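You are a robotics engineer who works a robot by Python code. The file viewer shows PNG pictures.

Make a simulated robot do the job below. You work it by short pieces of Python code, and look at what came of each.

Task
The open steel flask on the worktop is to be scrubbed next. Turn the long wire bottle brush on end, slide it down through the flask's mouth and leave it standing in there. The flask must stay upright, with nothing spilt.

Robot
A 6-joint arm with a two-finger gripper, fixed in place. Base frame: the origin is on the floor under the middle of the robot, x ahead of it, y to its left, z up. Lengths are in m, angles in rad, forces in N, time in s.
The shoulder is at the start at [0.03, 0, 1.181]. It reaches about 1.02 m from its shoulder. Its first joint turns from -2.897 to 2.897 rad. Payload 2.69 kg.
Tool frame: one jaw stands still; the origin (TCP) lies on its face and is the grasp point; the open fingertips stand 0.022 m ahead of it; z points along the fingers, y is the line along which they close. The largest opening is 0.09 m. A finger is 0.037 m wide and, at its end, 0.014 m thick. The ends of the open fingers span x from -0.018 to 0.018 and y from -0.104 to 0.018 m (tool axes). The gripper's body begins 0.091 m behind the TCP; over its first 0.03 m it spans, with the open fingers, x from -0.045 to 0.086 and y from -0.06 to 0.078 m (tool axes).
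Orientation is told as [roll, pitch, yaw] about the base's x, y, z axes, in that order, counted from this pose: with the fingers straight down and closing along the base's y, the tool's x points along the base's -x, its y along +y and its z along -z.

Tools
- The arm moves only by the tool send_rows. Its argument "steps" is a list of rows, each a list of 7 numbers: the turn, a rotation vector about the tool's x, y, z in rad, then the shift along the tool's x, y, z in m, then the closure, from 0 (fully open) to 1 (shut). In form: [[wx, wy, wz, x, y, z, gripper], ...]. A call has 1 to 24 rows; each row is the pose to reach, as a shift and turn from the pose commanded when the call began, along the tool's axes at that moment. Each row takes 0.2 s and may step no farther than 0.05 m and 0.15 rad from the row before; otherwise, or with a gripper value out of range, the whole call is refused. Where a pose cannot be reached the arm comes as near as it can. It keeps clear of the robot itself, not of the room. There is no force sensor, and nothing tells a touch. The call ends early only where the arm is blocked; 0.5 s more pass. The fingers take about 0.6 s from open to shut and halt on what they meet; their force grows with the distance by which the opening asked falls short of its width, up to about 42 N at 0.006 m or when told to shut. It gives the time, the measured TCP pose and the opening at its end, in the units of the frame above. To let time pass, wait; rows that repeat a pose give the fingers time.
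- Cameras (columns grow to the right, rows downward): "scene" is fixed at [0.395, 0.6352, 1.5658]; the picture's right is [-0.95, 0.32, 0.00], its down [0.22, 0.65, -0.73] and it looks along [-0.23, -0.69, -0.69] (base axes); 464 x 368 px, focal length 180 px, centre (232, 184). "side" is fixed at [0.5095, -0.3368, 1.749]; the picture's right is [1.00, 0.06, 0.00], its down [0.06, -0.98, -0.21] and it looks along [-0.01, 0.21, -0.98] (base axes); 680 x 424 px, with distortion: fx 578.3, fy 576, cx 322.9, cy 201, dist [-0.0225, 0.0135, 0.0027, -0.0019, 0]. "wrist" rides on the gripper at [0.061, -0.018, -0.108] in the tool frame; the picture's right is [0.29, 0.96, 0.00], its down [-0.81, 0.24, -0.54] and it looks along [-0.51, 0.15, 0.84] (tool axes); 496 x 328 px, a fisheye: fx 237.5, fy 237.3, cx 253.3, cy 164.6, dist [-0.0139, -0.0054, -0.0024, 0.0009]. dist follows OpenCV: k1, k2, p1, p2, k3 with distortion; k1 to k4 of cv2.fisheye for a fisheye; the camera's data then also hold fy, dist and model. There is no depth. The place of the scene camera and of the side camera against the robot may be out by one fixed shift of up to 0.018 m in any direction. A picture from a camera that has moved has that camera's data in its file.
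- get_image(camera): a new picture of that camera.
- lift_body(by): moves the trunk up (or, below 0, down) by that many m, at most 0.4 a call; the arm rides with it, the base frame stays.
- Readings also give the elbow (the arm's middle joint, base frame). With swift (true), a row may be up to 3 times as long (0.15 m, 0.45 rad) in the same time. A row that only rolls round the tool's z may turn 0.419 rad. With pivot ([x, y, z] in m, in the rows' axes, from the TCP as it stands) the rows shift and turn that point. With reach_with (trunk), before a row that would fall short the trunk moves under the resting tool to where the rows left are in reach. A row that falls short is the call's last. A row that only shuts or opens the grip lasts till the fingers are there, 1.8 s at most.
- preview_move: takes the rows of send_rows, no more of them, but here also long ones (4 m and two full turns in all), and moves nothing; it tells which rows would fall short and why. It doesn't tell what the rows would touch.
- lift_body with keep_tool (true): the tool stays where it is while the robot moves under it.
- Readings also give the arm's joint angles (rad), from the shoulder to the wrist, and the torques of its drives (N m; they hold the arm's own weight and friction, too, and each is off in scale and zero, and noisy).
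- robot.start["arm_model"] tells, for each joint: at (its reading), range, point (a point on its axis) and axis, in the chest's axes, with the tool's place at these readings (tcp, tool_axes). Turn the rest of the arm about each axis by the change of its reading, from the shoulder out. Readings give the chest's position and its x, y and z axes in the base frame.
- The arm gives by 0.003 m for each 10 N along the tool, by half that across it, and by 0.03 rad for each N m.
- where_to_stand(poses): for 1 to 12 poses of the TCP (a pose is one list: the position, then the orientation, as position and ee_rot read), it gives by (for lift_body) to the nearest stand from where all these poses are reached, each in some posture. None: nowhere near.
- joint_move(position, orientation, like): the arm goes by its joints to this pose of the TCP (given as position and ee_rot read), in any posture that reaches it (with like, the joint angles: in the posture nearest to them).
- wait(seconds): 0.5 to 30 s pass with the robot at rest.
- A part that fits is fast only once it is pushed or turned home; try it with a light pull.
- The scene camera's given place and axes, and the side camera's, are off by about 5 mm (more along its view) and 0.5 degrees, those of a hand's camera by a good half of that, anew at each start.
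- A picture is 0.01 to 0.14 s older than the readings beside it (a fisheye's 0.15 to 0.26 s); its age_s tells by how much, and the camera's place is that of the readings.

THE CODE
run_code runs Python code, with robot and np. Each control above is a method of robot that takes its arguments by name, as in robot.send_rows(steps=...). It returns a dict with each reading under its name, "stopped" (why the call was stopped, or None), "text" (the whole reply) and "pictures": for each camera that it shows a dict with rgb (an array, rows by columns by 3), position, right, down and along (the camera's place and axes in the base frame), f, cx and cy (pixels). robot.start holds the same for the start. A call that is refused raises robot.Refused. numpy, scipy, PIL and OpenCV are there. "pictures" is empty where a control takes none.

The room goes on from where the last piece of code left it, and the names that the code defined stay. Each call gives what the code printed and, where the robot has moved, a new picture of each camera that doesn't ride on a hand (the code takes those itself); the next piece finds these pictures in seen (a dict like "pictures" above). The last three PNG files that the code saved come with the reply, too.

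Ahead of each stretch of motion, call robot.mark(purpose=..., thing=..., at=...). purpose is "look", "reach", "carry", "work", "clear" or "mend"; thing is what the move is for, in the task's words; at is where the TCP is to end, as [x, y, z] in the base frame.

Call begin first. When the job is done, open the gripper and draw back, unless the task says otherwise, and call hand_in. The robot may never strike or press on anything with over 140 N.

Request:
begin()

```text
The code runs in /workdir/runs/start0.
t: 0.0
position: [0.228, -0.4064, 1.1203]
ee_rot: [0.001, 0.003, -0.001]
gripper_width: 0.09
joint angles: [1.115, 0.237, 0.0, 2.016, 0.0, 0.888, -1.115]
joint torques: [0.83, -16.58, -2.02, -5.19, -0.29, -0.32, 0.25]
elbow: [0.0908, -0.1202, 1.565]
trunk travel left (down, up): [-0.25, 0.29]
chest position: [0.0009, -0.0027, 1.1806]
chest axes: [[1.0, -0.0002, -0.0013], [0.0002, 1.0, 0.0018], [0.0013, -0.0018, 1.0]]
at 0 s; pictures: scene, side
```

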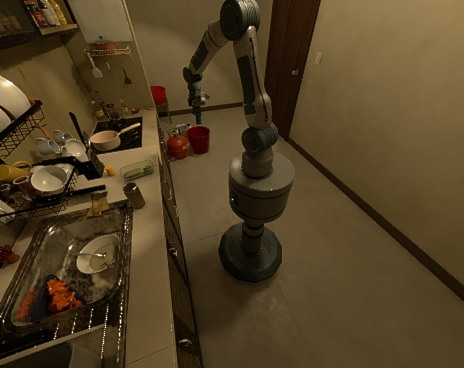

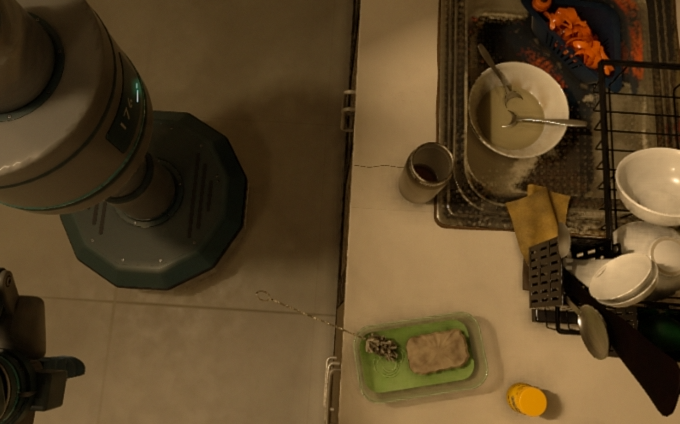

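```python
import cv2, json
from PIL import Image
st=robot.start
print(st.keys())
for k,v in st.items():
    if k not in ('pictures',): print(k, v)
for n,p in st['pictures'].items():
    print(n,{k:v for k,v in p.items() if k!='rgb'})
def crop(img,x0,y0,x1,y1,s,name,gam=1.0):
    c=img[y0:y1,x0:x1]
    c=cv2.resize(c,None,fx=s,fy=s,interpolation=cv2.INTER_CUBIC)
    if gam!=1: c=(255*(c/255.)**gam).astype(np.uint8)
    Image.fromarray(c).save(name)
crop(st['pictures']['side']['rgb'],240,260,500,424,5,'a.png',0.7)
crop(st['pictures']['scene']['rgb'],90,110,220,230,8,'b.png',0.7)
w=robot.get_image(camera='wrist')
print(w['text'])
crop(w['pictures']['wrist']['rgb'],0,0,496,328,2,'c.png',0.7)
```

```text
dict_keys(['stopped', 'text', 't', 'position', 'ee_rot', 'gripper_width', 'joint angles', 'joint torques', 'elbow', 'trunk travel left (down, up)', 'chest position', 'chest axes', 'pictures', 'arm_model'])
stopped None
text t: 0.0
position: [0.228, -0.4064, 1.1203]
ee_rot: [0.001, 0.003, -0.001]
gripper_width: 0.09
joint angles: [1.115, 0.237, 0.0, 2.016, 0.0, 0.888, -1.115]
joint torques: [0.83, -16.58, -2.02, -5.19, -0.29, -0.32, 0.25]
elbow: [0.0908, -0.1202, 1.565]
trunk travel left (down, up): [-0.25, 0.29]
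chest position: [0.0009, -0.0027, 1.1806]
chest axes: [[1.0, -0.0002, -0.0013], [0.0002, 1.0, 0.0018], [0.0013, -0.0018, 1.0]]
t 0.0
position [0.228, -0.4064, 1.1203]
ee_rot [0.001, 0.003, -0.001]
gripper_width 0.09
joint angles [1.115, 0.237, 0.0, 2.016, 0.0, 0.888, -1.115]
joint torques [0.83, -16.58, -2.02, -5.19, -0.29, -0.32, 0.25]
elbow [0.0908, -0.1202, 1.565]
trunk travel left (down, up) [-0.25, 0.29]
chest position [0.0009, -0.0027, 1.1806]
chest axes [[1.0, -0.0002, -0.0013], [0.0002, 1.0, 0.0018], [0.0013, -0.0018, 1.0]]
arm_model {'at': [1.11561, 0.23667, 0.0, 2.01638, -0.00035, 0.8875, -1.11527], 'range': [[-2.86234, 2.86234], [-1.46608, 2.05949], [0.0, 0.0], [0.03491, 2.56563], [-2.86234, 2.86234], [-2.00713, 2.00713], [-3.00197, 3.00197]], 'point': [[0.0287, 0.0019, -0.1724], [0.0285, 0.0022, 0.0007], [0.0409, -0.0232, 0.1191], [0.0867, -0.1171, 0.386], [0.1386, -0.2231, 0.3414], [0.2257, -0.4009, 0.1813], [0.2258, -0.4011, 0.1113]], 'axis': [[0.0013, -0.0018, -1.0], [0.8982, 0.4396, 0.0003], [0.0, 0.0, 0.0], [0.8982, 0.4396, 0.0003], [0.342, -0.6983, -0.6288], [0.8981, 0.4398, 0.0001], [0.0015, -0.0028, -1.0]], 'slides': [False, False, False, False, False, False, False], 'tcp': [0.2261, -0.4015, -0.0567], 'tool_axes': [[-1.0, 0.0001, -0.0015], [0.0001, 1.0, -0.0028], [0.0015, -0.0028, -1.0]]}
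scene {'position': array([0.395 , 0.6352, 1.5658]), 'right': array([-0.946,  0.324,  0.   ]), 'down': array([ 0.2231,  0.6513, -0.7253]), 'along': array([-0.235 , -0.6861, -0.6885]), 'f': 179.8, 'cx': 232.0, 'cy': 184.0, 'age_s': 0.109}
wrist {'position': array([ 0.1678, -0.4239,  1.2297]), 'right': array([-2.882e-01,  9.576e-01,  9.000e-04]), 'down': array([0.809 , 0.243 , 0.5352]), 'along': array([ 0.5123,  0.155 , -0.8447]), 'f': 237.5, 'cx': 253.3, 'cy': 164.6, 'fy': 237.3, 'dist': array([-0.0139, -0.0054, -0.0024,  0.0009]), 'model': 'fisheye', 'age_s': 0.191}
side {'position': array([ 0.5095, -0.3368,  1.749 ]), 'right': array([0.998 , 0.0635, 0.    ]), 'down': array([ 0.0621, -0.9756, -0.2104]), 'along': array([-0.0134,  0.21  , -0.9776]), 'f': 578.3, 'cx': 322.9, 'cy': 201.0, 'fy': 576.0, 'dist': array([-0.0225,  0.0135,  0.0027, -0.0019,  0.    ]), 'model': 'radial', 'age_s': 0.102}
taken
at 0 s; pictures: a.png, b.png, c.png
```

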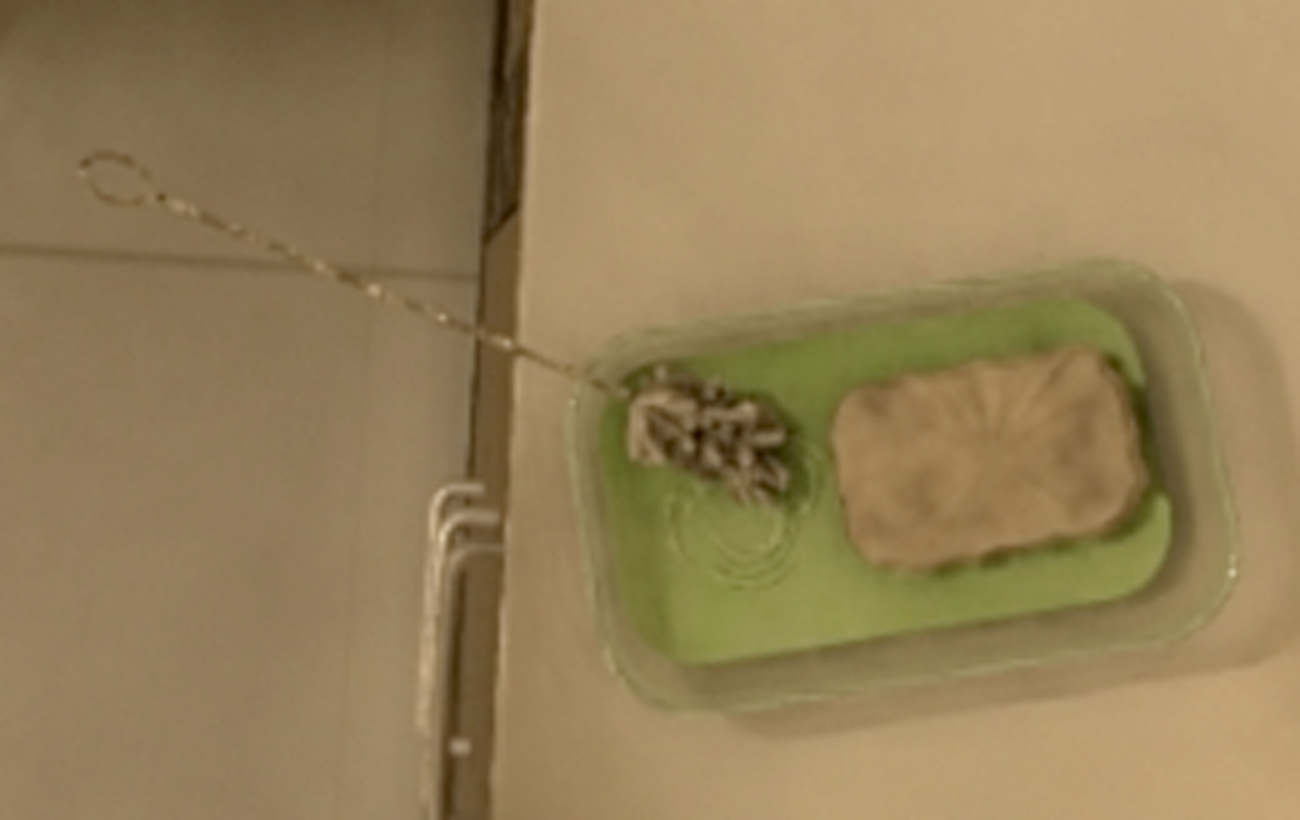

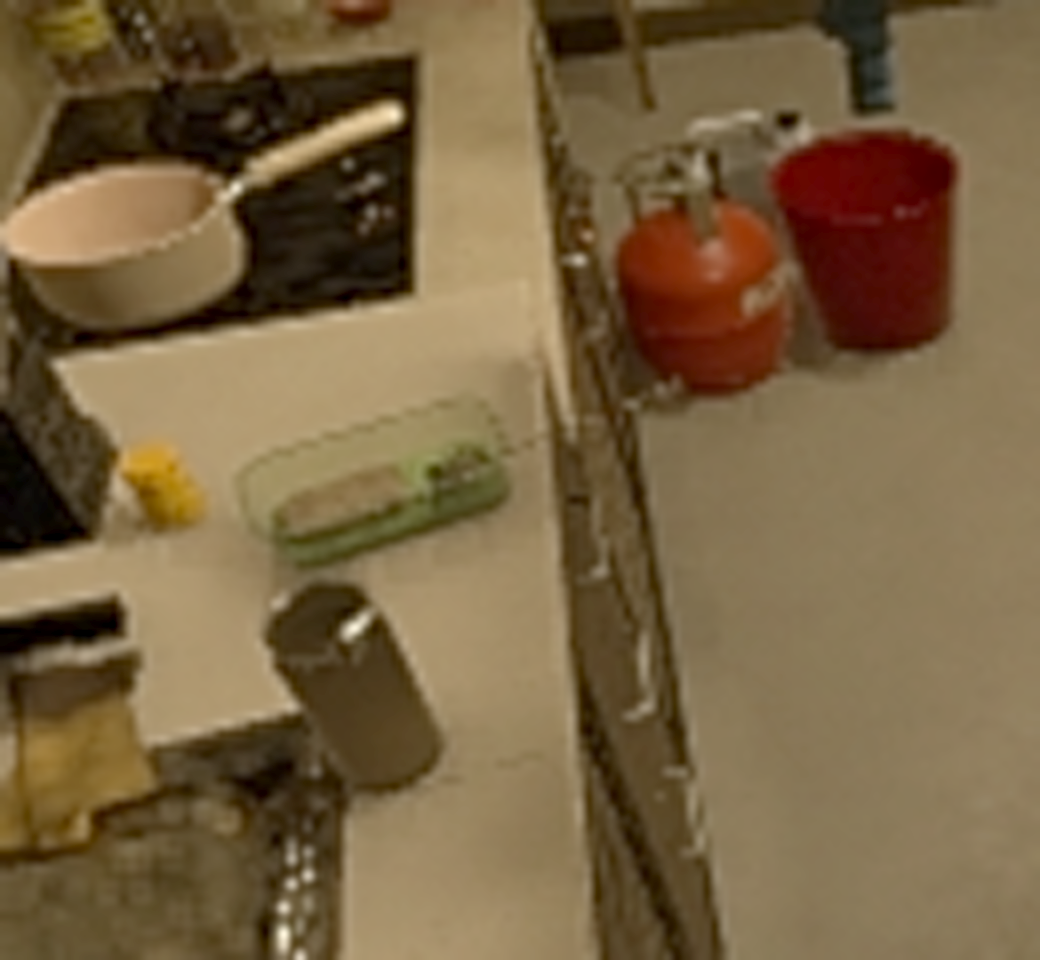

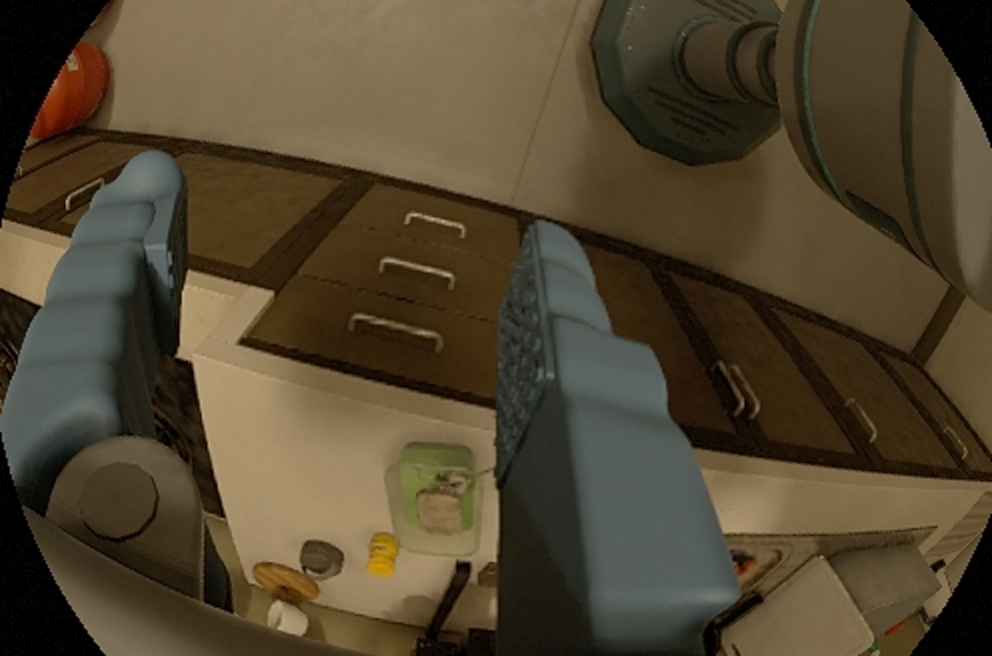

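```python
from scipy.spatial.transform import Rotation as Rot
from scipy.optimize import least_squares
def camR(p):
    R=np.stack([p['right'],p['down'],p['along']],1)
    u,s,vt=np.linalg.svd(R); return u@vt
def KK(p): return np.array([[p['f'],0,p['cx']],[0,p.get('fy',p['f']),p['cy']],[0,0,1.]])
def ray(p,u,v):
    pt=np.array([[[u,v]]],float)
    m=p.get('model')
    if m=='fisheye':
        x=(u-p['cx'])/p['f']; y=(v-p['cy'])/p['fy']; rd=np.hypot(x,y); k=p['dist']; th=rd
        for i in range(20): th=rd/(1+k[0]*th**2+k[1]*th**4+k[2]*th**6+k[3]*th**8)
        d=np.array([np.sin(th)*x/rd,np.sin(th)*y/rd,np.cos(th)])
    else:
        q=cv2.undistortPoints(pt,KK(p),np.array(p.get('dist',np.zeros(5)),float))[0,0]
        d=np.array([q[0],q[1],1.]); d/=np.linalg.norm(d)
    return np.array(p['position']),camR(p)@d
def proj(p,X):
    X=np.atleast_2d(X); c=(X-p['position'])@camR(p)
    if p.get('model')=='fisheye':
        r=np.hypot(c[:,0],c[:,1]); th=np.arctan2(r,c[:,2]); k=p['dist']
        rd=th*(1+k[0]*th**2+k[1]*th**4+k[2]*th**6+k[3]*th**8)
        return np.stack([p['cx']+p['f']*rd*c[:,0]/r,p['cy']+p['fy']*rd*c[:,1]/r],1)
    return cv2.projectPoints(c,np.zeros(3),np.zeros(3),KK(p),np.array(p.get('dist',np.zeros(5)),float))[0][:,0]
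def tri(*obs):
    A=np.zeros((3,3));b=np.zeros(3);rs=[ray(*o) for o in obs]
    for o,d in rs:
        M=np.eye(3)-np.outer(d,d);A+=M;b+=M@o
    X=np.linalg.solve(A,b)
    return X,[np.linalg.norm(np.cross(X-o,d)).round(4) for o,d in rs]
def onz(p,u,v,z):
    o,d=ray(p,u,v); return o+d*(z-o[2])/d[2]
def avg(cam,n=8):
    ps=[robot.get_image(camera=cam)['pictures'][cam] for i in range(n)]
    p=dict(ps[-1]); p['rgb']=np.mean([q['rgb'].astype(float) for q in ps],0).round().astype(np.uint8); return p
def gcrop(img,x0,y0,x1,y1,s,name,gam=0.7,step=10,pts=None):
    c=img[y0:y1,x0:x1]
    c=cv2.resize(c,None,fx=s,fy=s,interpolation=cv2.INTER_CUBIC)
    c=(255*(c/255.)**gam).astype(np.uint8).copy()
    for x in range((x0//step+1)*step,x1,step):
        X=int((x-x0+.5)*s); cv2.line(c,(X,0),(X,8),(0,255,255),1); cv2.putText(c,str(x),(X-12,20),0,0.4,(0,255,255),1)
    for y in range((y0//step+1)*step,y1,step):
        Y=int((y-y0+.5)*s); cv2.line(c,(0,Y),(8,Y),(0,255,255),1); cv2.putText(c,str(y),(10,Y+4),0,0.4,(0,255,255),1)
    if pts is not None:
        for u,v in pts: cv2.circle(c,(int((u-x0+.5)*s),int((v-y0+.5)*s)),2,(255,0,255),-1)
    Image.fromarray(c).save(name)
S0=avg('side');C0=avg('scene');W0=avg('wrist')
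gcrop(S0['rgb'],385,130,475,215,11,'a.png')
gcrop(C0['rgb'],110,145,190,215,14,'b.png')
gcrop(W0['rgb'],180,200,270,300,10,'c.png')
```

```text
at 0 s; pictures: a.png, b.png, c.png
```

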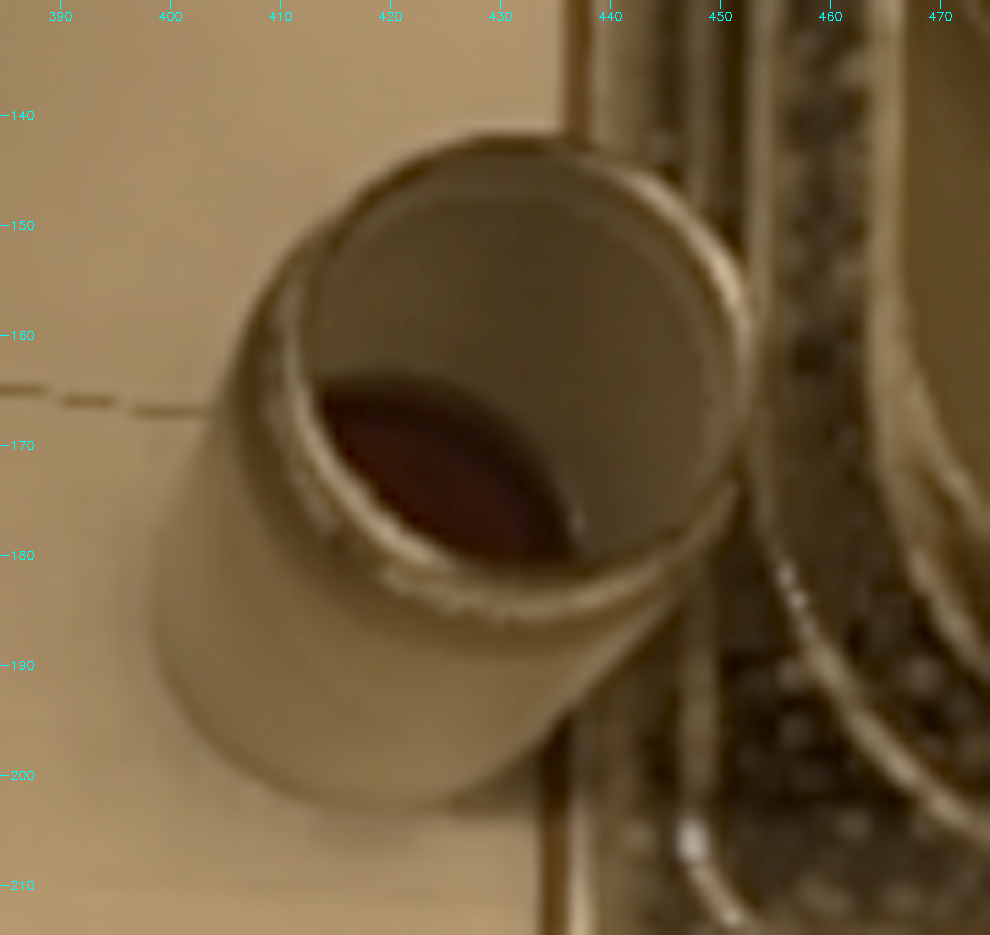

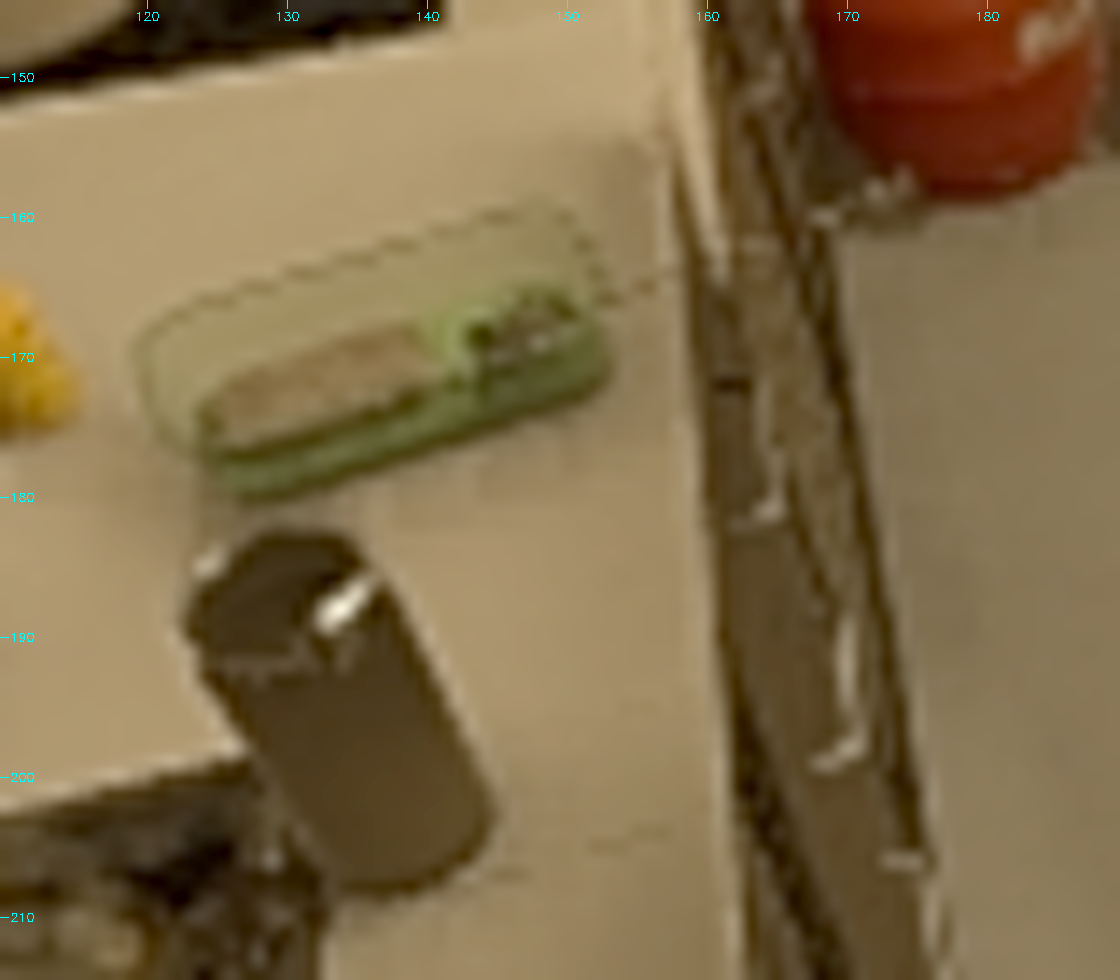

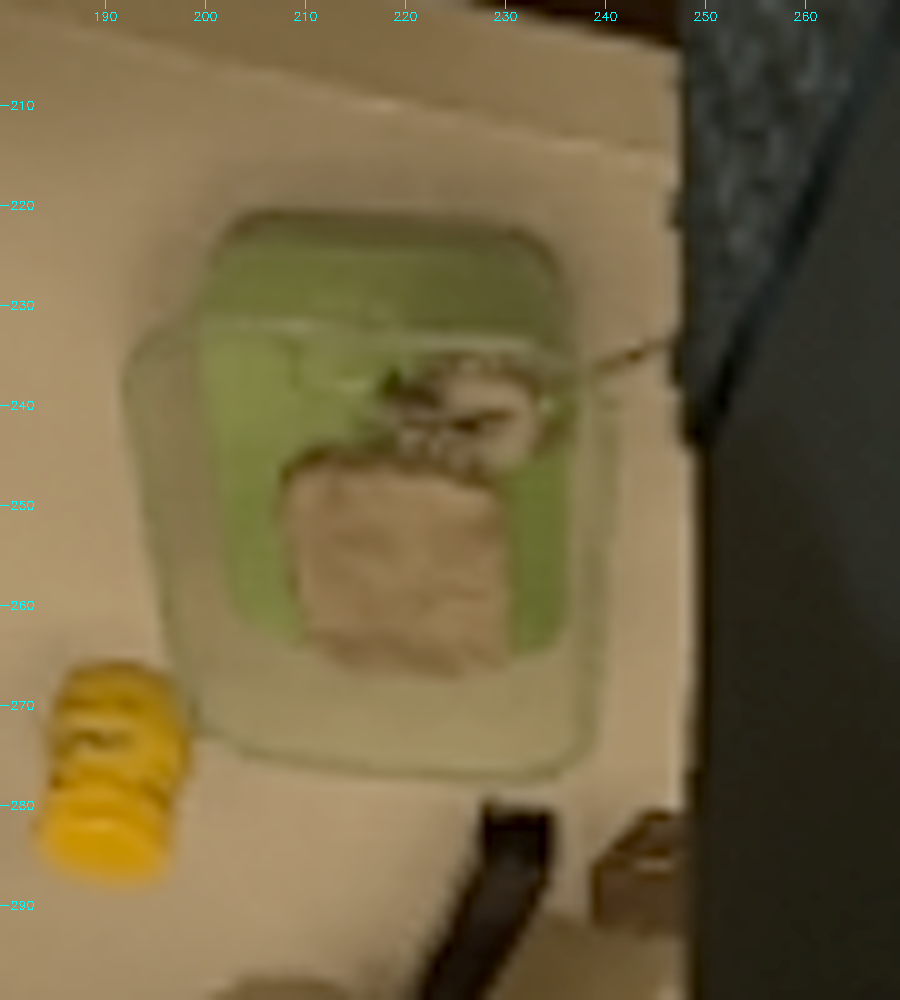

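```python
print('flask mouth',tri((S0,431.5,163),(C0,129.8,187.3)))
print('flask base',tri((S0,419,183),(C0,137.5,203.3)))
print('yellow top',tri((S0,532.5,401),(C0,109,168),(W0,190,284)))
print('sponge',tri((S0,438,352),(C0,132,171),(W0,219,257)))
print('sponge S,W',tri((S0,438,352),(W0,219,257)))
print('bristle',tri((S0,382,347),(C0,146.5,167.5),(W0,226,240.5)))
print('bristle SW',tri((S0,382,347),(W0,226,240.5)))
print('bristle SC',tri((S0,382,347),(C0,146.5,167.5)))
gcrop(S0['rgb'],250,280,410,375,8,'a.png')
gcrop(C0['rgb'],135,145,195,180,18,'b.png',step=5)
gcrop(C0['rgb'],0,0,464,368,3,'c.png',step=50)
```

```text
flask mouth (array([ 0.65343655, -0.10188138,  0.9627594 ]), [np.float64(0.0049), np.float64(0.0049)])
flask base (array([ 0.65630271, -0.10208783,  0.84723036]), [np.float64(0.0068), np.float64(0.0068)])
yellow top (array([ 0.81972813, -0.42065794,  0.89015794]), [np.float64(0.0067), np.float64(0.0061), np.float64(0.0065)])
sponge (array([ 0.68803024, -0.36275366,  0.86869754]), [np.float64(0.0066), np.float64(0.0078), np.float64(0.0027)])
sponge S,W (array([ 0.6808154 , -0.36328541,  0.87177143]), [np.float64(0.0018), np.float64(0.0018)])
bristle (array([ 0.60352296, -0.36094235,  0.87608953]), [np.float64(0.0058), np.float64(0.0068), np.float64(0.0022)])
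bristle SW (array([ 0.59744372, -0.36143595,  0.8793168 ]), [np.float64(0.0013), np.float64(0.0013)])
bristle SC (array([ 0.60409702, -0.36193334,  0.87679514]), [np.float64(0.0062), np.float64(0.0062)])
at 0 s; pictures: a.png, b.png, c.png
```

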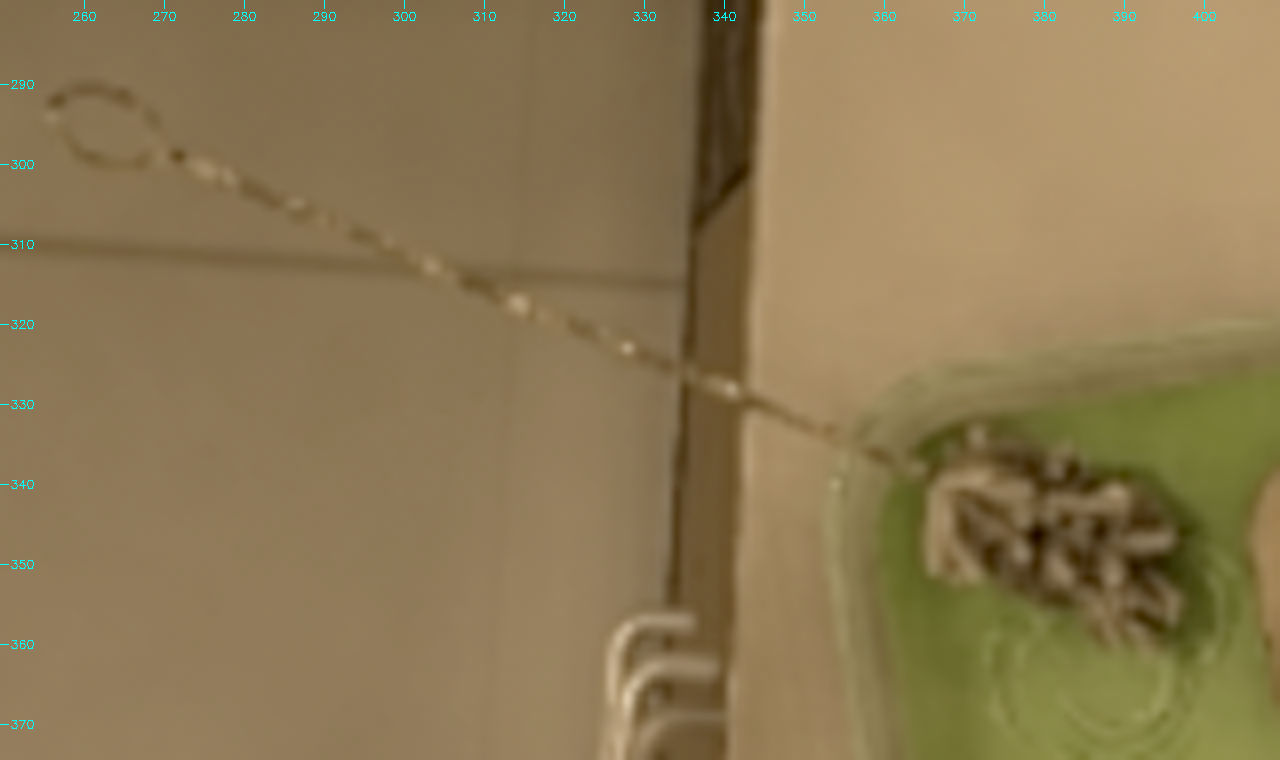

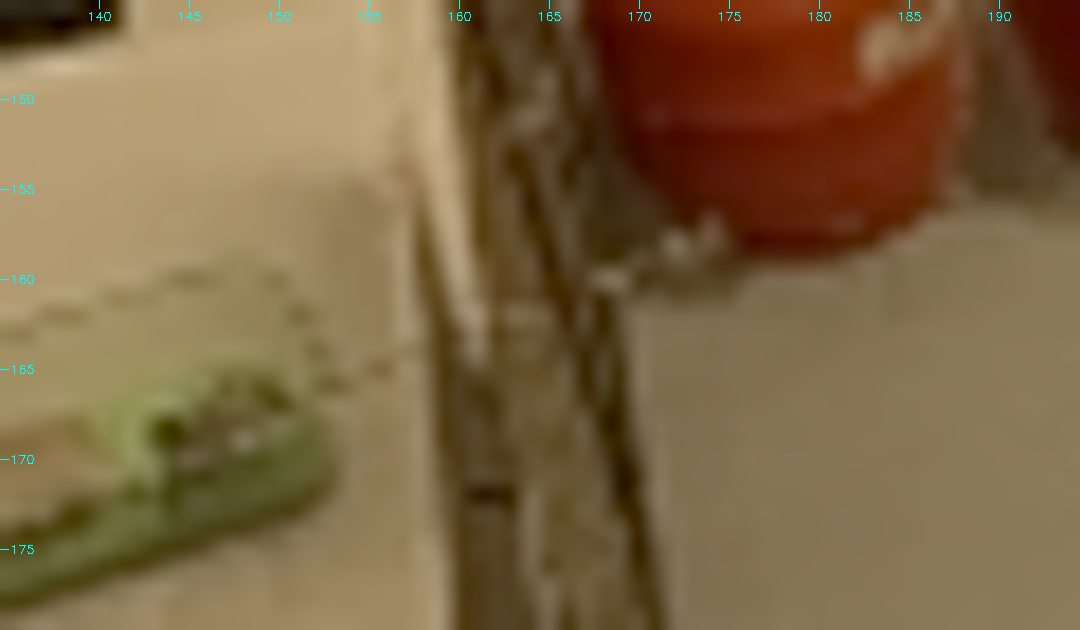

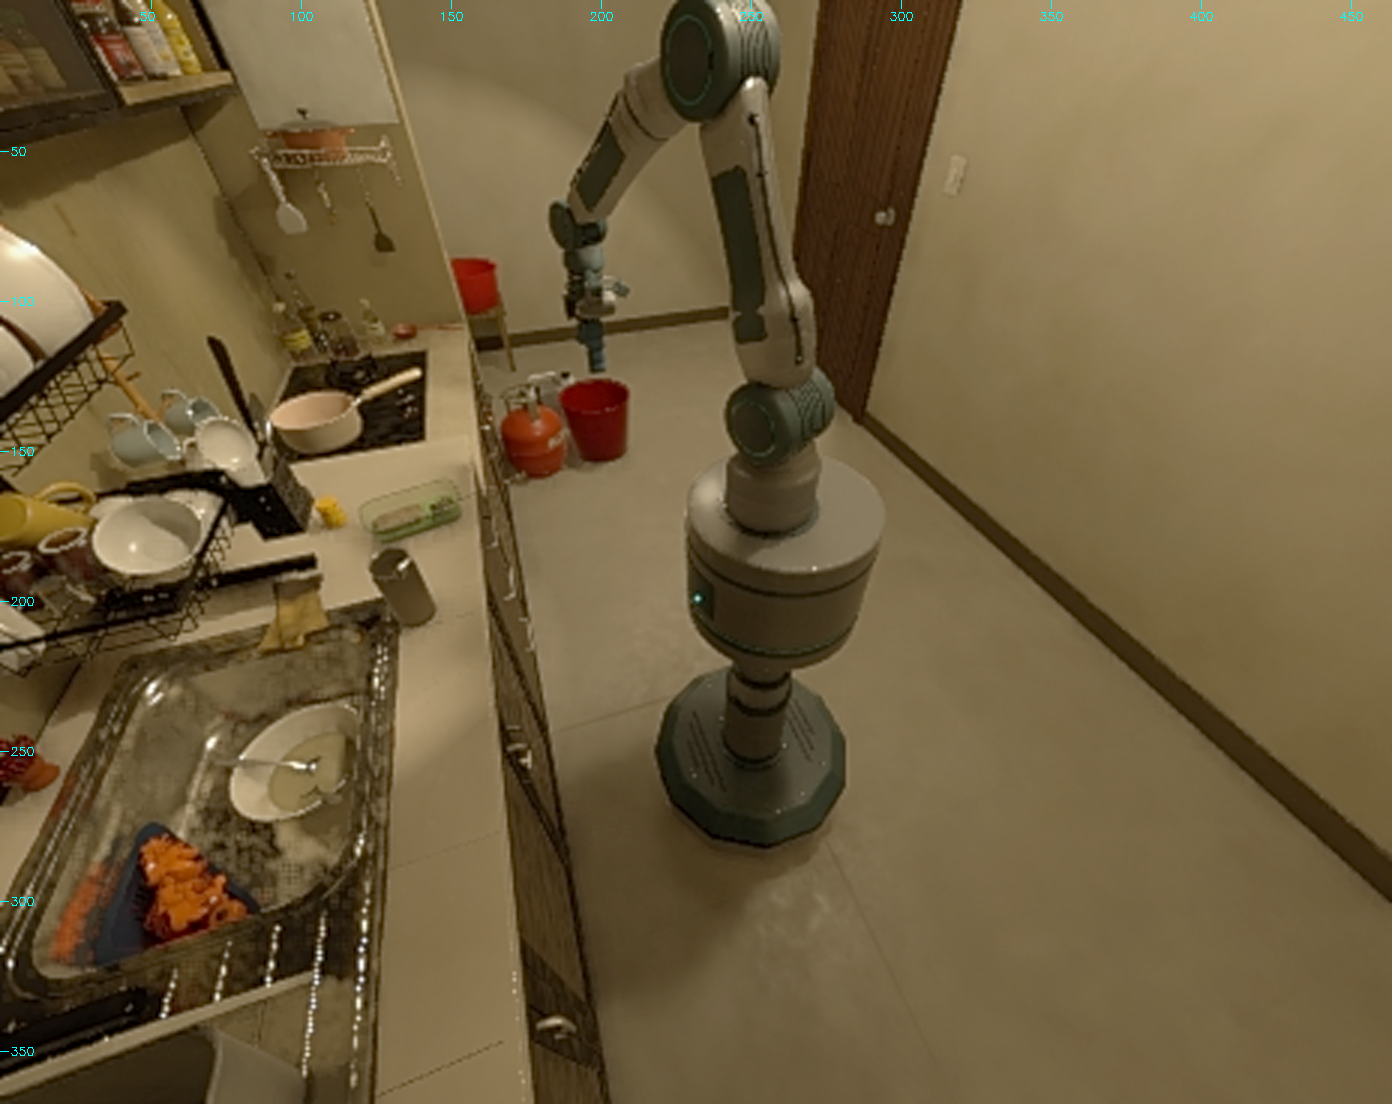

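```python
def plane(p,a,b):
    o,d1=ray(p,*a);_,d2=ray(p,*b);n=np.cross(d1,d2);return o,n/np.linalg.norm(n)
def hit(p,uv,pl):
    o,d=ray(p,*uv); return o+d*((pl[0]-o)@pl[1])/(d@pl[1])
plC=plane(C0,(153,166),(168.5,160))
plW=plane(W0,(238.5,237),(246,234))
for uv in [(256,293),(271,299),(314.5,317.5),(341,328),(355,334.5),(366,340),(396,354)]:
    print(uv,hit(S0,uv,plC).round(4),hit(S0,uv,plW).round(4))
print(tri((S0,256,293),(C0,174.6,158)))
T=np.array(st['position'])
print(proj(S0,[T,T+[0,0,-.022],T+[0,0.018,-.022]]),proj(C0,[T,T+[0,0,-.022],T+[0,0.018,-.022]]))
gcrop(S0['rgb'],0,260,110,424,6,'a.png',pts=proj(S0,[T,T+[0,0,-.022],T+[0.018,0.014,-.022],T+[0.018,0.0,-.022],[0.1678, -0.4239,  1.2297]]))
gcrop(C0['rgb'],175,60,220,135,12,'b.png',pts=proj(C0,[T,T+[0,0,-.022],T+[0.018,0.014,-.022],T+[-0.018,0.014,-.022],[0.1678, -0.4239,  1.2297]]))
```

```text
(256, 293) [ 0.4161 -0.2999  0.9542] [ 0.4169 -0.3002  0.9606]
(271, 299) [ 0.4363 -0.3063  0.9455] [ 0.4369 -0.3065  0.9518]
(314.5, 317.5) [ 0.4971 -0.3271  0.9182] [ 0.4972 -0.3272  0.9265]
(341, 328) [ 0.5357 -0.3393  0.9015] [ 0.5354 -0.3393  0.9097]
(355, 334.5) [ 0.5567 -0.3472  0.8916] [ 0.5562 -0.3471  0.9016]
(366, 340) [ 0.5736 -0.3542  0.8833] [ 0.5727 -0.3539  0.8956]
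(396, 354) [ 0.6208 -0.3721  0.8609] [ 0.6187 -0.3715  0.8777]
(array([ 0.42374433, -0.29882966,  0.95050001]), [np.float64(0.0081), np.float64(0.0081)])
[[ 49.88454892 375.39682236]
 [ 59.23939012 373.67128037]
 [ 61.85892838 356.57890134]] [[201.56769841 117.45070534]
 [201.9961925  121.05443433]
 [202.63388217 122.30561672]]
at 0 s; pictures: a.png, b.png
```

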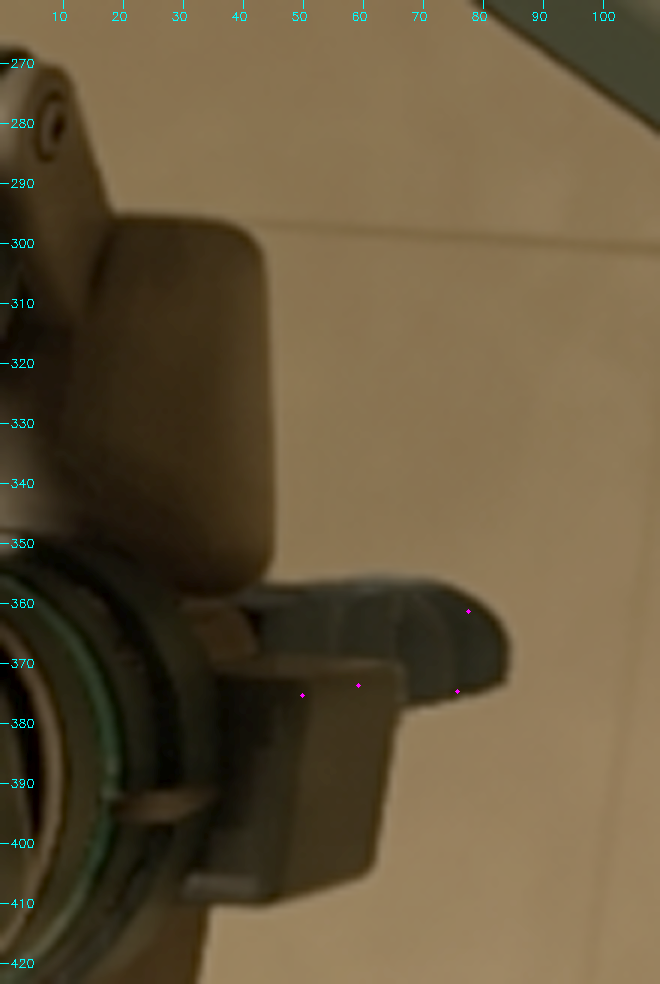

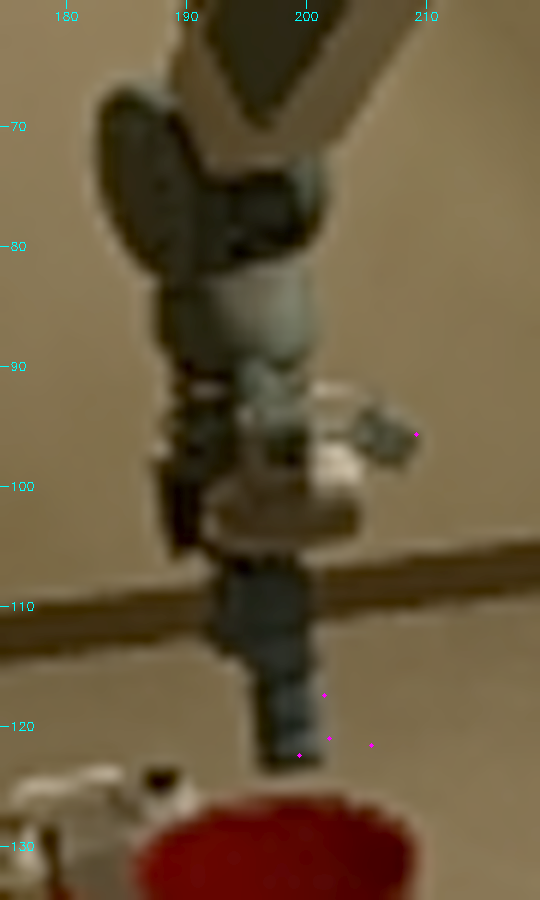

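```python
np.set_printoptions(precision=4,suppress=True,linewidth=150)
R0=np.diag([-1.,1,-1])
def Rof(e): return Rot.from_euler('xyz',e).as_matrix()@R0
def Eof(R): return Rot.from_matrix(R@R0.T).as_euler('xyz')
AM=st['arm_model']; CH=np.array(st['chest position']); CA=np.array(st['chest axes']).T
def fk(q,ch=None):
    R=np.eye(3);t=np.zeros(3)
    for i in range(7):
        a=np.array(AM['axis'][i],float)
        if np.linalg.norm(a)<.5: continue
        a/=np.linalg.norm(a);p=np.array(AM['point'][i])
        Ri=Rot.from_rotvec(a*(q[i]-AM['at'][i])).as_matrix()
        t=t+R@(p-Ri@p);R=R@Ri
    P=R@np.array(AM['tcp'])+t; RR=R@np.array(AM['tool_axes']).T
    u,s,vt=np.linalg.svd(CA@RR)
    return (CH if ch is None else ch)+CA@P+OFF,u@vt
OFF=np.zeros(3); q0=np.array(st['joint angles'])
OFF=np.array(st['position'])-fk(q0)[0]; print(OFF)
ix=[0,1,3,4,5,6]
def ik(P,R,q):
    def f(x):
        qq=np.zeros(7);qq[ix]=x;p,r=fk(qq)
        return np.r_[(p-P)*3,Rot.from_matrix(r@R.T).as_rotvec(),1e-4*(x-np.array(q)[ix])]
    s=least_squares(f,np.array(q)[ix]);qq=np.zeros(7);qq[ix]=s.x;return qq
def RAE(az,el):  # fingers' azimuth, elevation (deg), closing line level
    return Rof([0,-np.radians(90+el),np.radians(az)])
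G=np.array([0.475,-0.323,0.93])
for name,P,R in [('g',G,RAE(-19.5,5)),('pre',G+[-0.01,0.02,0.07],RAE(-19.5,-5)),('pre2',G+[-0.01,0.02,0.09],RAE(-19.5,-20)),('lift',G+[0.02,0,0.12],RAE(-19.5,-10))]:
    q=ik(P,R,[0.8,0.5,0,2.3,0.3,-1,-0.5]);print(name,q,Eof(R))
    print(robot.where_to_stand(poses=[list(P)+list(Eof(R))])['text'])
for P in [[0.645,-0.102,1.17],[0.645,-0.102,1.02]]:
    for az in (-19.5,-9): print(ik(np.array(P),RAE(az,-62),[0.2,0.5,0,2,0,0.5,0]))
```

```text
[ 0.0008 -0.0024 -0.0026]
g [ 0.8278  1.2233  0.      2.2042 -0.5177 -1.9091 -0.1405] [-3.1416 -1.4835  2.8013]
by: 0.0
pre [ 0.8077  0.9137  0.      2.4385 -0.4683 -1.6717 -0.0947] [ 0.     -1.4835 -0.3403]
by: 0.0
pre2 [ 0.7887  0.6564  0.      2.4869 -0.4484 -1.2234 -0.0007] [ 0.     -1.2217 -0.3403]
by: 0.0
lift [ 0.7813  0.6977  0.      2.4091 -0.4441 -1.3649  0.0153] [-0.     -1.3963 -0.3403]
by: 0.0
[ 0.1207  0.3476  0.      1.7863 -0.2009  0.5378  0.3676]
[ 0.1604  0.3428  0.      1.7937  0.0033  0.5164 -0.0059]
[ 0.1206  0.5651  0.      1.9103 -0.5038  0.2132  0.6886]
[ 0.1604  0.5613  0.      1.9177  0.0095  0.1738 -0.0124]
at 0 s; pictures: scene, side
```

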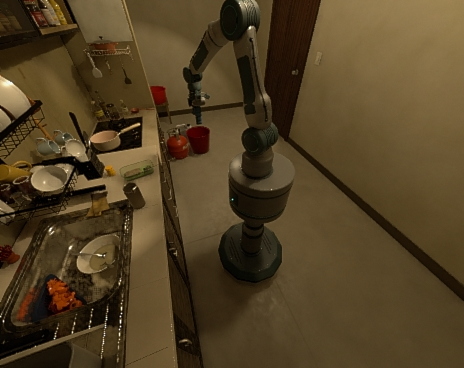

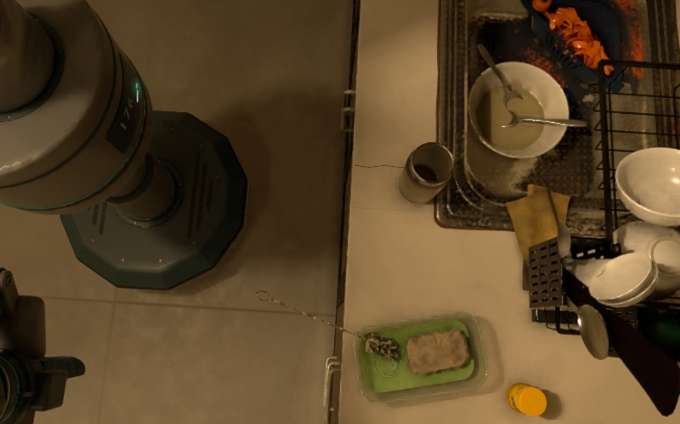

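```python
Rs=Rof(st['ee_rot']);Ps=np.array(st['position'])
def toolcam(p,P,R):
    q=dict(p);q['position']=R.T@(p['position']-P)
    for k in('right','down','along'): q[k]=R.T@p[k]
    return q
WT=toolcam(W0,Ps,Rs);print({k:WT[k] for k in('position','right','down','along')})
for uv in [(267.5,113),(275,189),(249,240),(262,117),(250,160),(248.5,200),(250,320),(294,310)]:
    print(uv,hit(WT,uv,(np.zeros(3),np.array([0,1.,0]))))
for uv in [(90,96),(82,130),(92,140),(90,172),(88,85)]:
    print(uv,hit(WT,uv,(np.array([0,-.09,0]),np.array([0,1.,0]))))
gcrop(W0['rgb'],220,90,380,328,4,'a.png',gam=0.5,step=20,pts=proj(WT,[[0,0,0],[0,0,0.022],[0.018,0,0.022],[-0.018,0,0.022],[0.018,0,-0.022],[-0.018,0,-0.022]]))
gcrop(W0['rgb'],0,60,160,328,4,'b.png',gam=0.5,step=20)
```

```text
{'position': array([ 0.0605, -0.0175, -0.1092]), 'right': array([0.2892, 0.9573, 0.0009]), 'down': array([-0.8071,  0.2443, -0.5374]), 'along': array([-0.5147,  0.1547,  0.8433])}
(267.5, 113) [ 0.0255  0.     -0.0035]
(275, 189) [ 0.0233  0.     -0.0579]
(249, 240) [-0.0026  0.     -0.0557]
(262, 117) [0.0183 0.     0.0091]
(250, 160) [-0.0037  0.     -0.0002]
(248.5, 200) [-0.0047  0.     -0.0318]
(250, 320) [-0.0004  0.     -0.0866]
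(294, 310) [ 0.0259  0.     -0.0939]
(90, 96) [ 0.0156 -0.09   -0.0104]
(82, 130) [-0.0001 -0.09   -0.0185]
(92, 140) [-0.0109 -0.09   -0.0094]
(90, 172) [-0.0297 -0.09   -0.0148]
(88, 85) [ 0.0222 -0.09   -0.0125]
at 0 s; pictures: a.png, b.png
```

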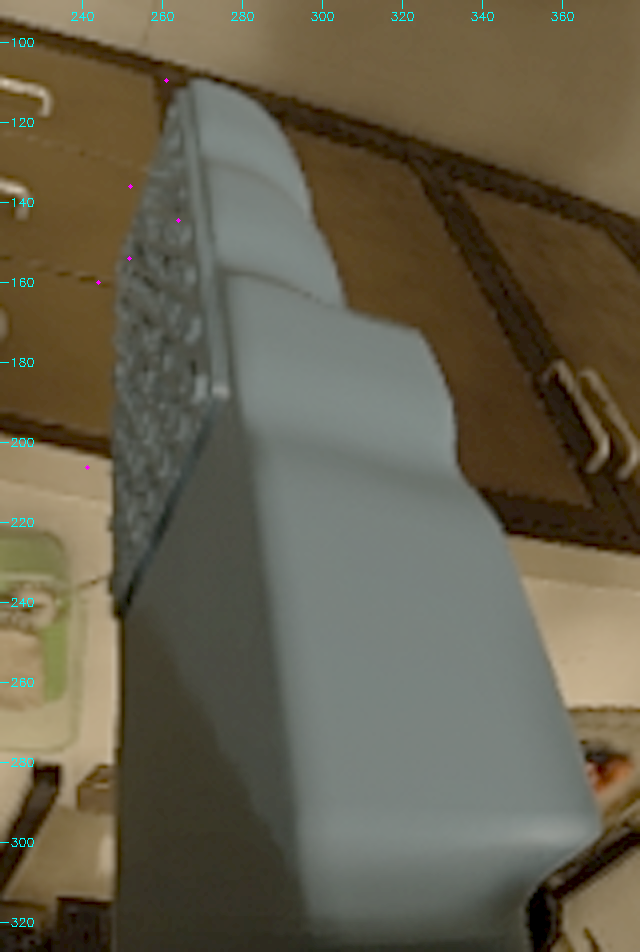

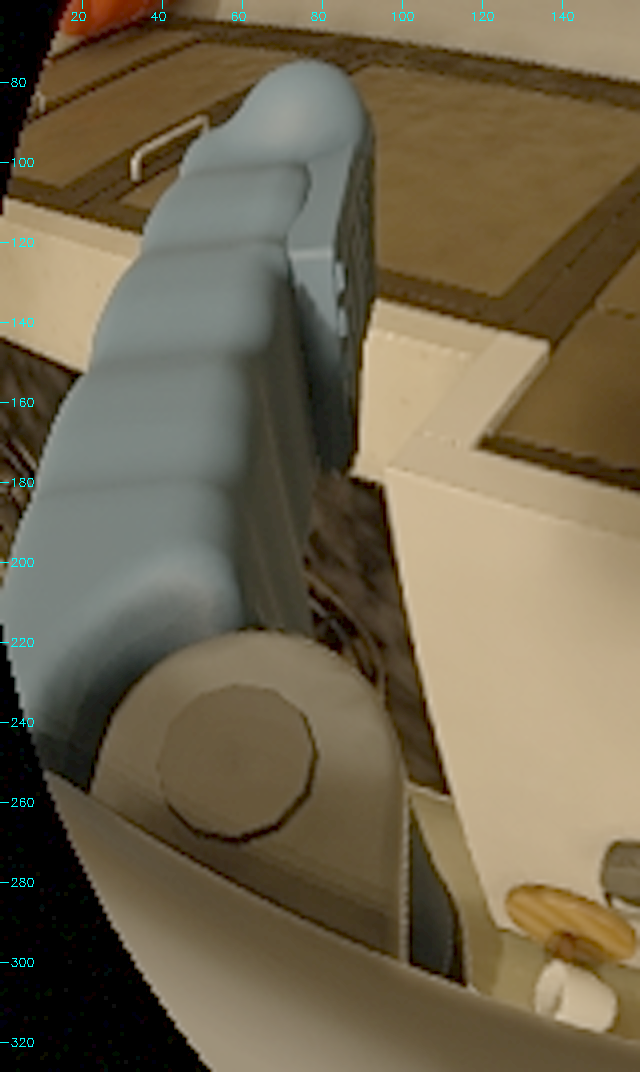

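```python
from scipy.spatial.transform import Slerp
cur=st
def pose(r): return np.array(r['position']),Rof(r['ee_rot'])
def torows(path,grip,base=None):
    P0,Rr=base if base is not None else pose(cur)
    g=np.broadcast_to(grip,len(path))
    return [list(Rot.from_matrix(Rr.T@R).as_rotvec())+list(Rr.T@(P-P0))+[float(gg)] for (P,R),gg in zip(path,g)]
def steps(path,base=None):
    b=[base if base is not None else pose(cur)]+list(path)
    return max(np.linalg.norm(b[i+1][0]-b[i][0]) for i in range(len(path))),max(Rot.from_matrix(b[i+1][1]@b[i][1].T).magnitude() for i in range(len(path)))
def ease(n,k=0.7):
    t=np.arange(1,n+1)/n; return (1-k)*t+k*(3*t*t-2*t**3)
LoopE=np.array([0.408,-0.300,0.958]);Tip=np.array([0.611,-0.372,0.868])
dW=(Tip-LoopE)/np.linalg.norm(Tip-LoopE);G=LoopE+0.072*dW;print(dW,G,np.linalg.norm(Tip-LoopE))
RL=RAE(-19.5,-28);PL=G+RL[:,1]*0.028+[-0.012,0.004,0.09]
qL=ik(PL,RL,[0.8,0.5,0,2.3,-0.4,-1,0]);print(PL,qL)
path=[]
for s in ease(14,0.6):
    q=q0+(qL-q0)*s;p,r=fk(q);path.append((p,r))
    tips=np.array([p+r@np.array(v) for v in [[0.018,0.018,0.022],[0.018,-0.104,0.022],[0.086,0,-0.091]]])
    print(p,r[:,2],tips[:,2],np.linalg.norm(tips-LoopE,axis=1))
print(steps(path))
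print(robot.preview_move(steps=torows(path,0))['text'])
```

```text
[ 0.8696 -0.3084 -0.3855] [ 0.4706 -0.3222  0.9302] 0.23343735776434757
[ 0.468  -0.2918  1.0202] [ 0.7399  0.5617  0.      2.4847 -0.4222 -0.9949  0.0442]
[ 0.2349 -0.4121  1.1096] [ 0.0084 -0.042  -0.9991] [1.0867 1.0918 1.1997] [0.2487 0.3194 0.3706]
[ 0.2453 -0.4192  1.0954] [ 0.0245 -0.0993 -0.9948] [1.0712 1.0832 1.1834] [0.2356 0.3162 0.3536]
[ 0.2595 -0.4264  1.0792] [ 0.052  -0.1672 -0.9846] [1.0534 1.0733 1.1633] [0.2199 0.311  0.3322]
[ 0.2775 -0.432   1.0625] [ 0.0945 -0.2391 -0.9664] [1.035  1.0629 1.1403] [0.2019 0.3029 0.3068]
[ 0.299  -0.4345  1.0468] [ 0.1538 -0.3078 -0.939 ] [1.0175 1.0524 1.1157] [0.1818 0.2912 0.2781]
[ 0.3235 -0.4323  1.033 ] [ 0.2298 -0.3659 -0.9018] [1.0022 1.042  1.0907] [0.1597 0.2753 0.2469]
[ 0.3497 -0.4246  1.022 ] [ 0.3194 -0.4075 -0.8555] [0.99   1.0321 1.0666] [0.1357 0.2555 0.214 ]
[ 0.3761 -0.4112  1.0143] [ 0.4169 -0.4289 -0.8014] [0.9817 1.0227 1.0446] [0.1108 0.2323 0.1804]
[ 0.4009 -0.3927  1.0099] [ 0.5154 -0.4299 -0.7413] [0.9773 1.0143 1.0258] [0.0869 0.2068 0.1478]
[ 0.4226 -0.3707  1.0086] [ 0.6077 -0.4134 -0.6781] [0.9768 1.0072 1.0109] [0.0682 0.1808 0.1183]
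[ 0.4402 -0.3473  1.01  ] [ 0.6881 -0.3849 -0.6151] [0.9793 1.0016 1.    ] [0.0605 0.156  0.0949]
[ 0.4535 -0.325   1.0131] [ 0.7531 -0.3514 -0.5563] [0.984  0.9977 0.9929] [0.0654 0.1343 0.0807]
[ 0.4625 -0.3058  1.0169] [ 0.8011 -0.3194 -0.5062] [0.9894 0.9953 0.9889] [0.0765 0.1175 0.0764]
[ 0.468  -0.2918  1.0202] [ 0.8323 -0.2947 -0.4695] [0.994 0.994 0.987] [0.0871 0.1063 0.0781]
(np.float64(0.0312380522234597), 0.12493814413622502)
every row is in reach
at 0 s; pictures: scene, side
```

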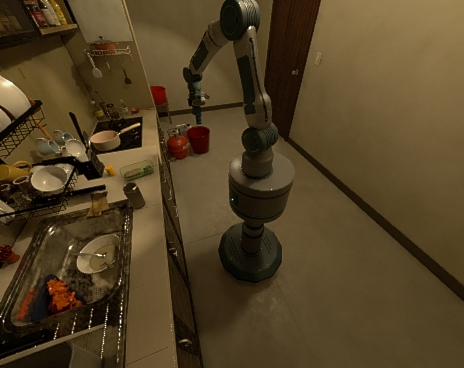

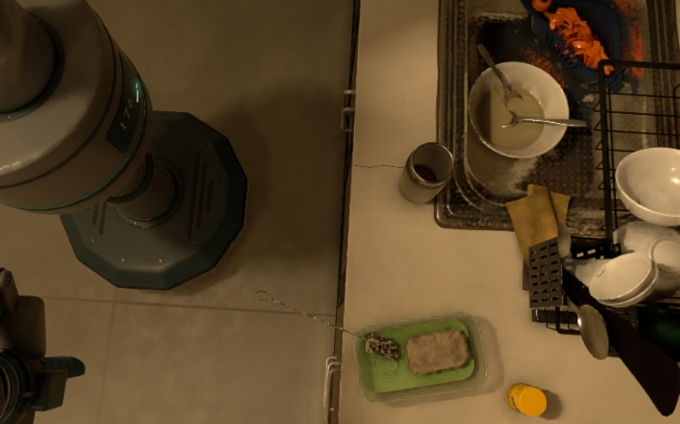

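```python
PL=PL+[0,0,0.008];qL=ik(PL,RL,qL)
path=[fk(q0+(qL-q0)*s) for s in ease(14,0.6)]
robot.mark(purpose='reach',thing='wire bottle brush',at=[float(v) for v in G])
cur=robot.send_rows(steps=torows(path,np.linspace(0,0.25,14)))
print(cur['text'])
W1=avg('wrist',5);S1=avg('side',5);C1=avg('scene',5);r1=cur
line=[LoopE+dW*s for s in(0,0.024,0.072,0.18,0.233)]
gcrop(W1['rgb'],0,0,496,328,3,'a.png',step=20,pts=proj(W1,line))
```

```text
t: 4.6
position: [0.4682, -0.2902, 1.0305]
ee_rot: [0.004, -1.086, -0.343]
gripper_width: 0.0677
joint angles: [0.747, 0.534, 0.0, 2.492, -0.438, -0.984, 0.056]
joint torques: [0.73, -18.1, -2.22, 0.13, -0.1, -1.72, 0.24]
elbow: [0.2071, -0.1648, 1.5107]
joints allow a turn about the tool's z of: [2.967, -2.967]
trunk travel left (down, up): [-0.25, 0.29]
chest position: [0.0039, -0.0021, 1.1815]
chest axes: [[1.0, 0.0, -0.002], [0.0, 1.0, 0.0014], [0.002, -0.0014, 1.0]]
at 5 s; pictures: scene, side, a.png
```

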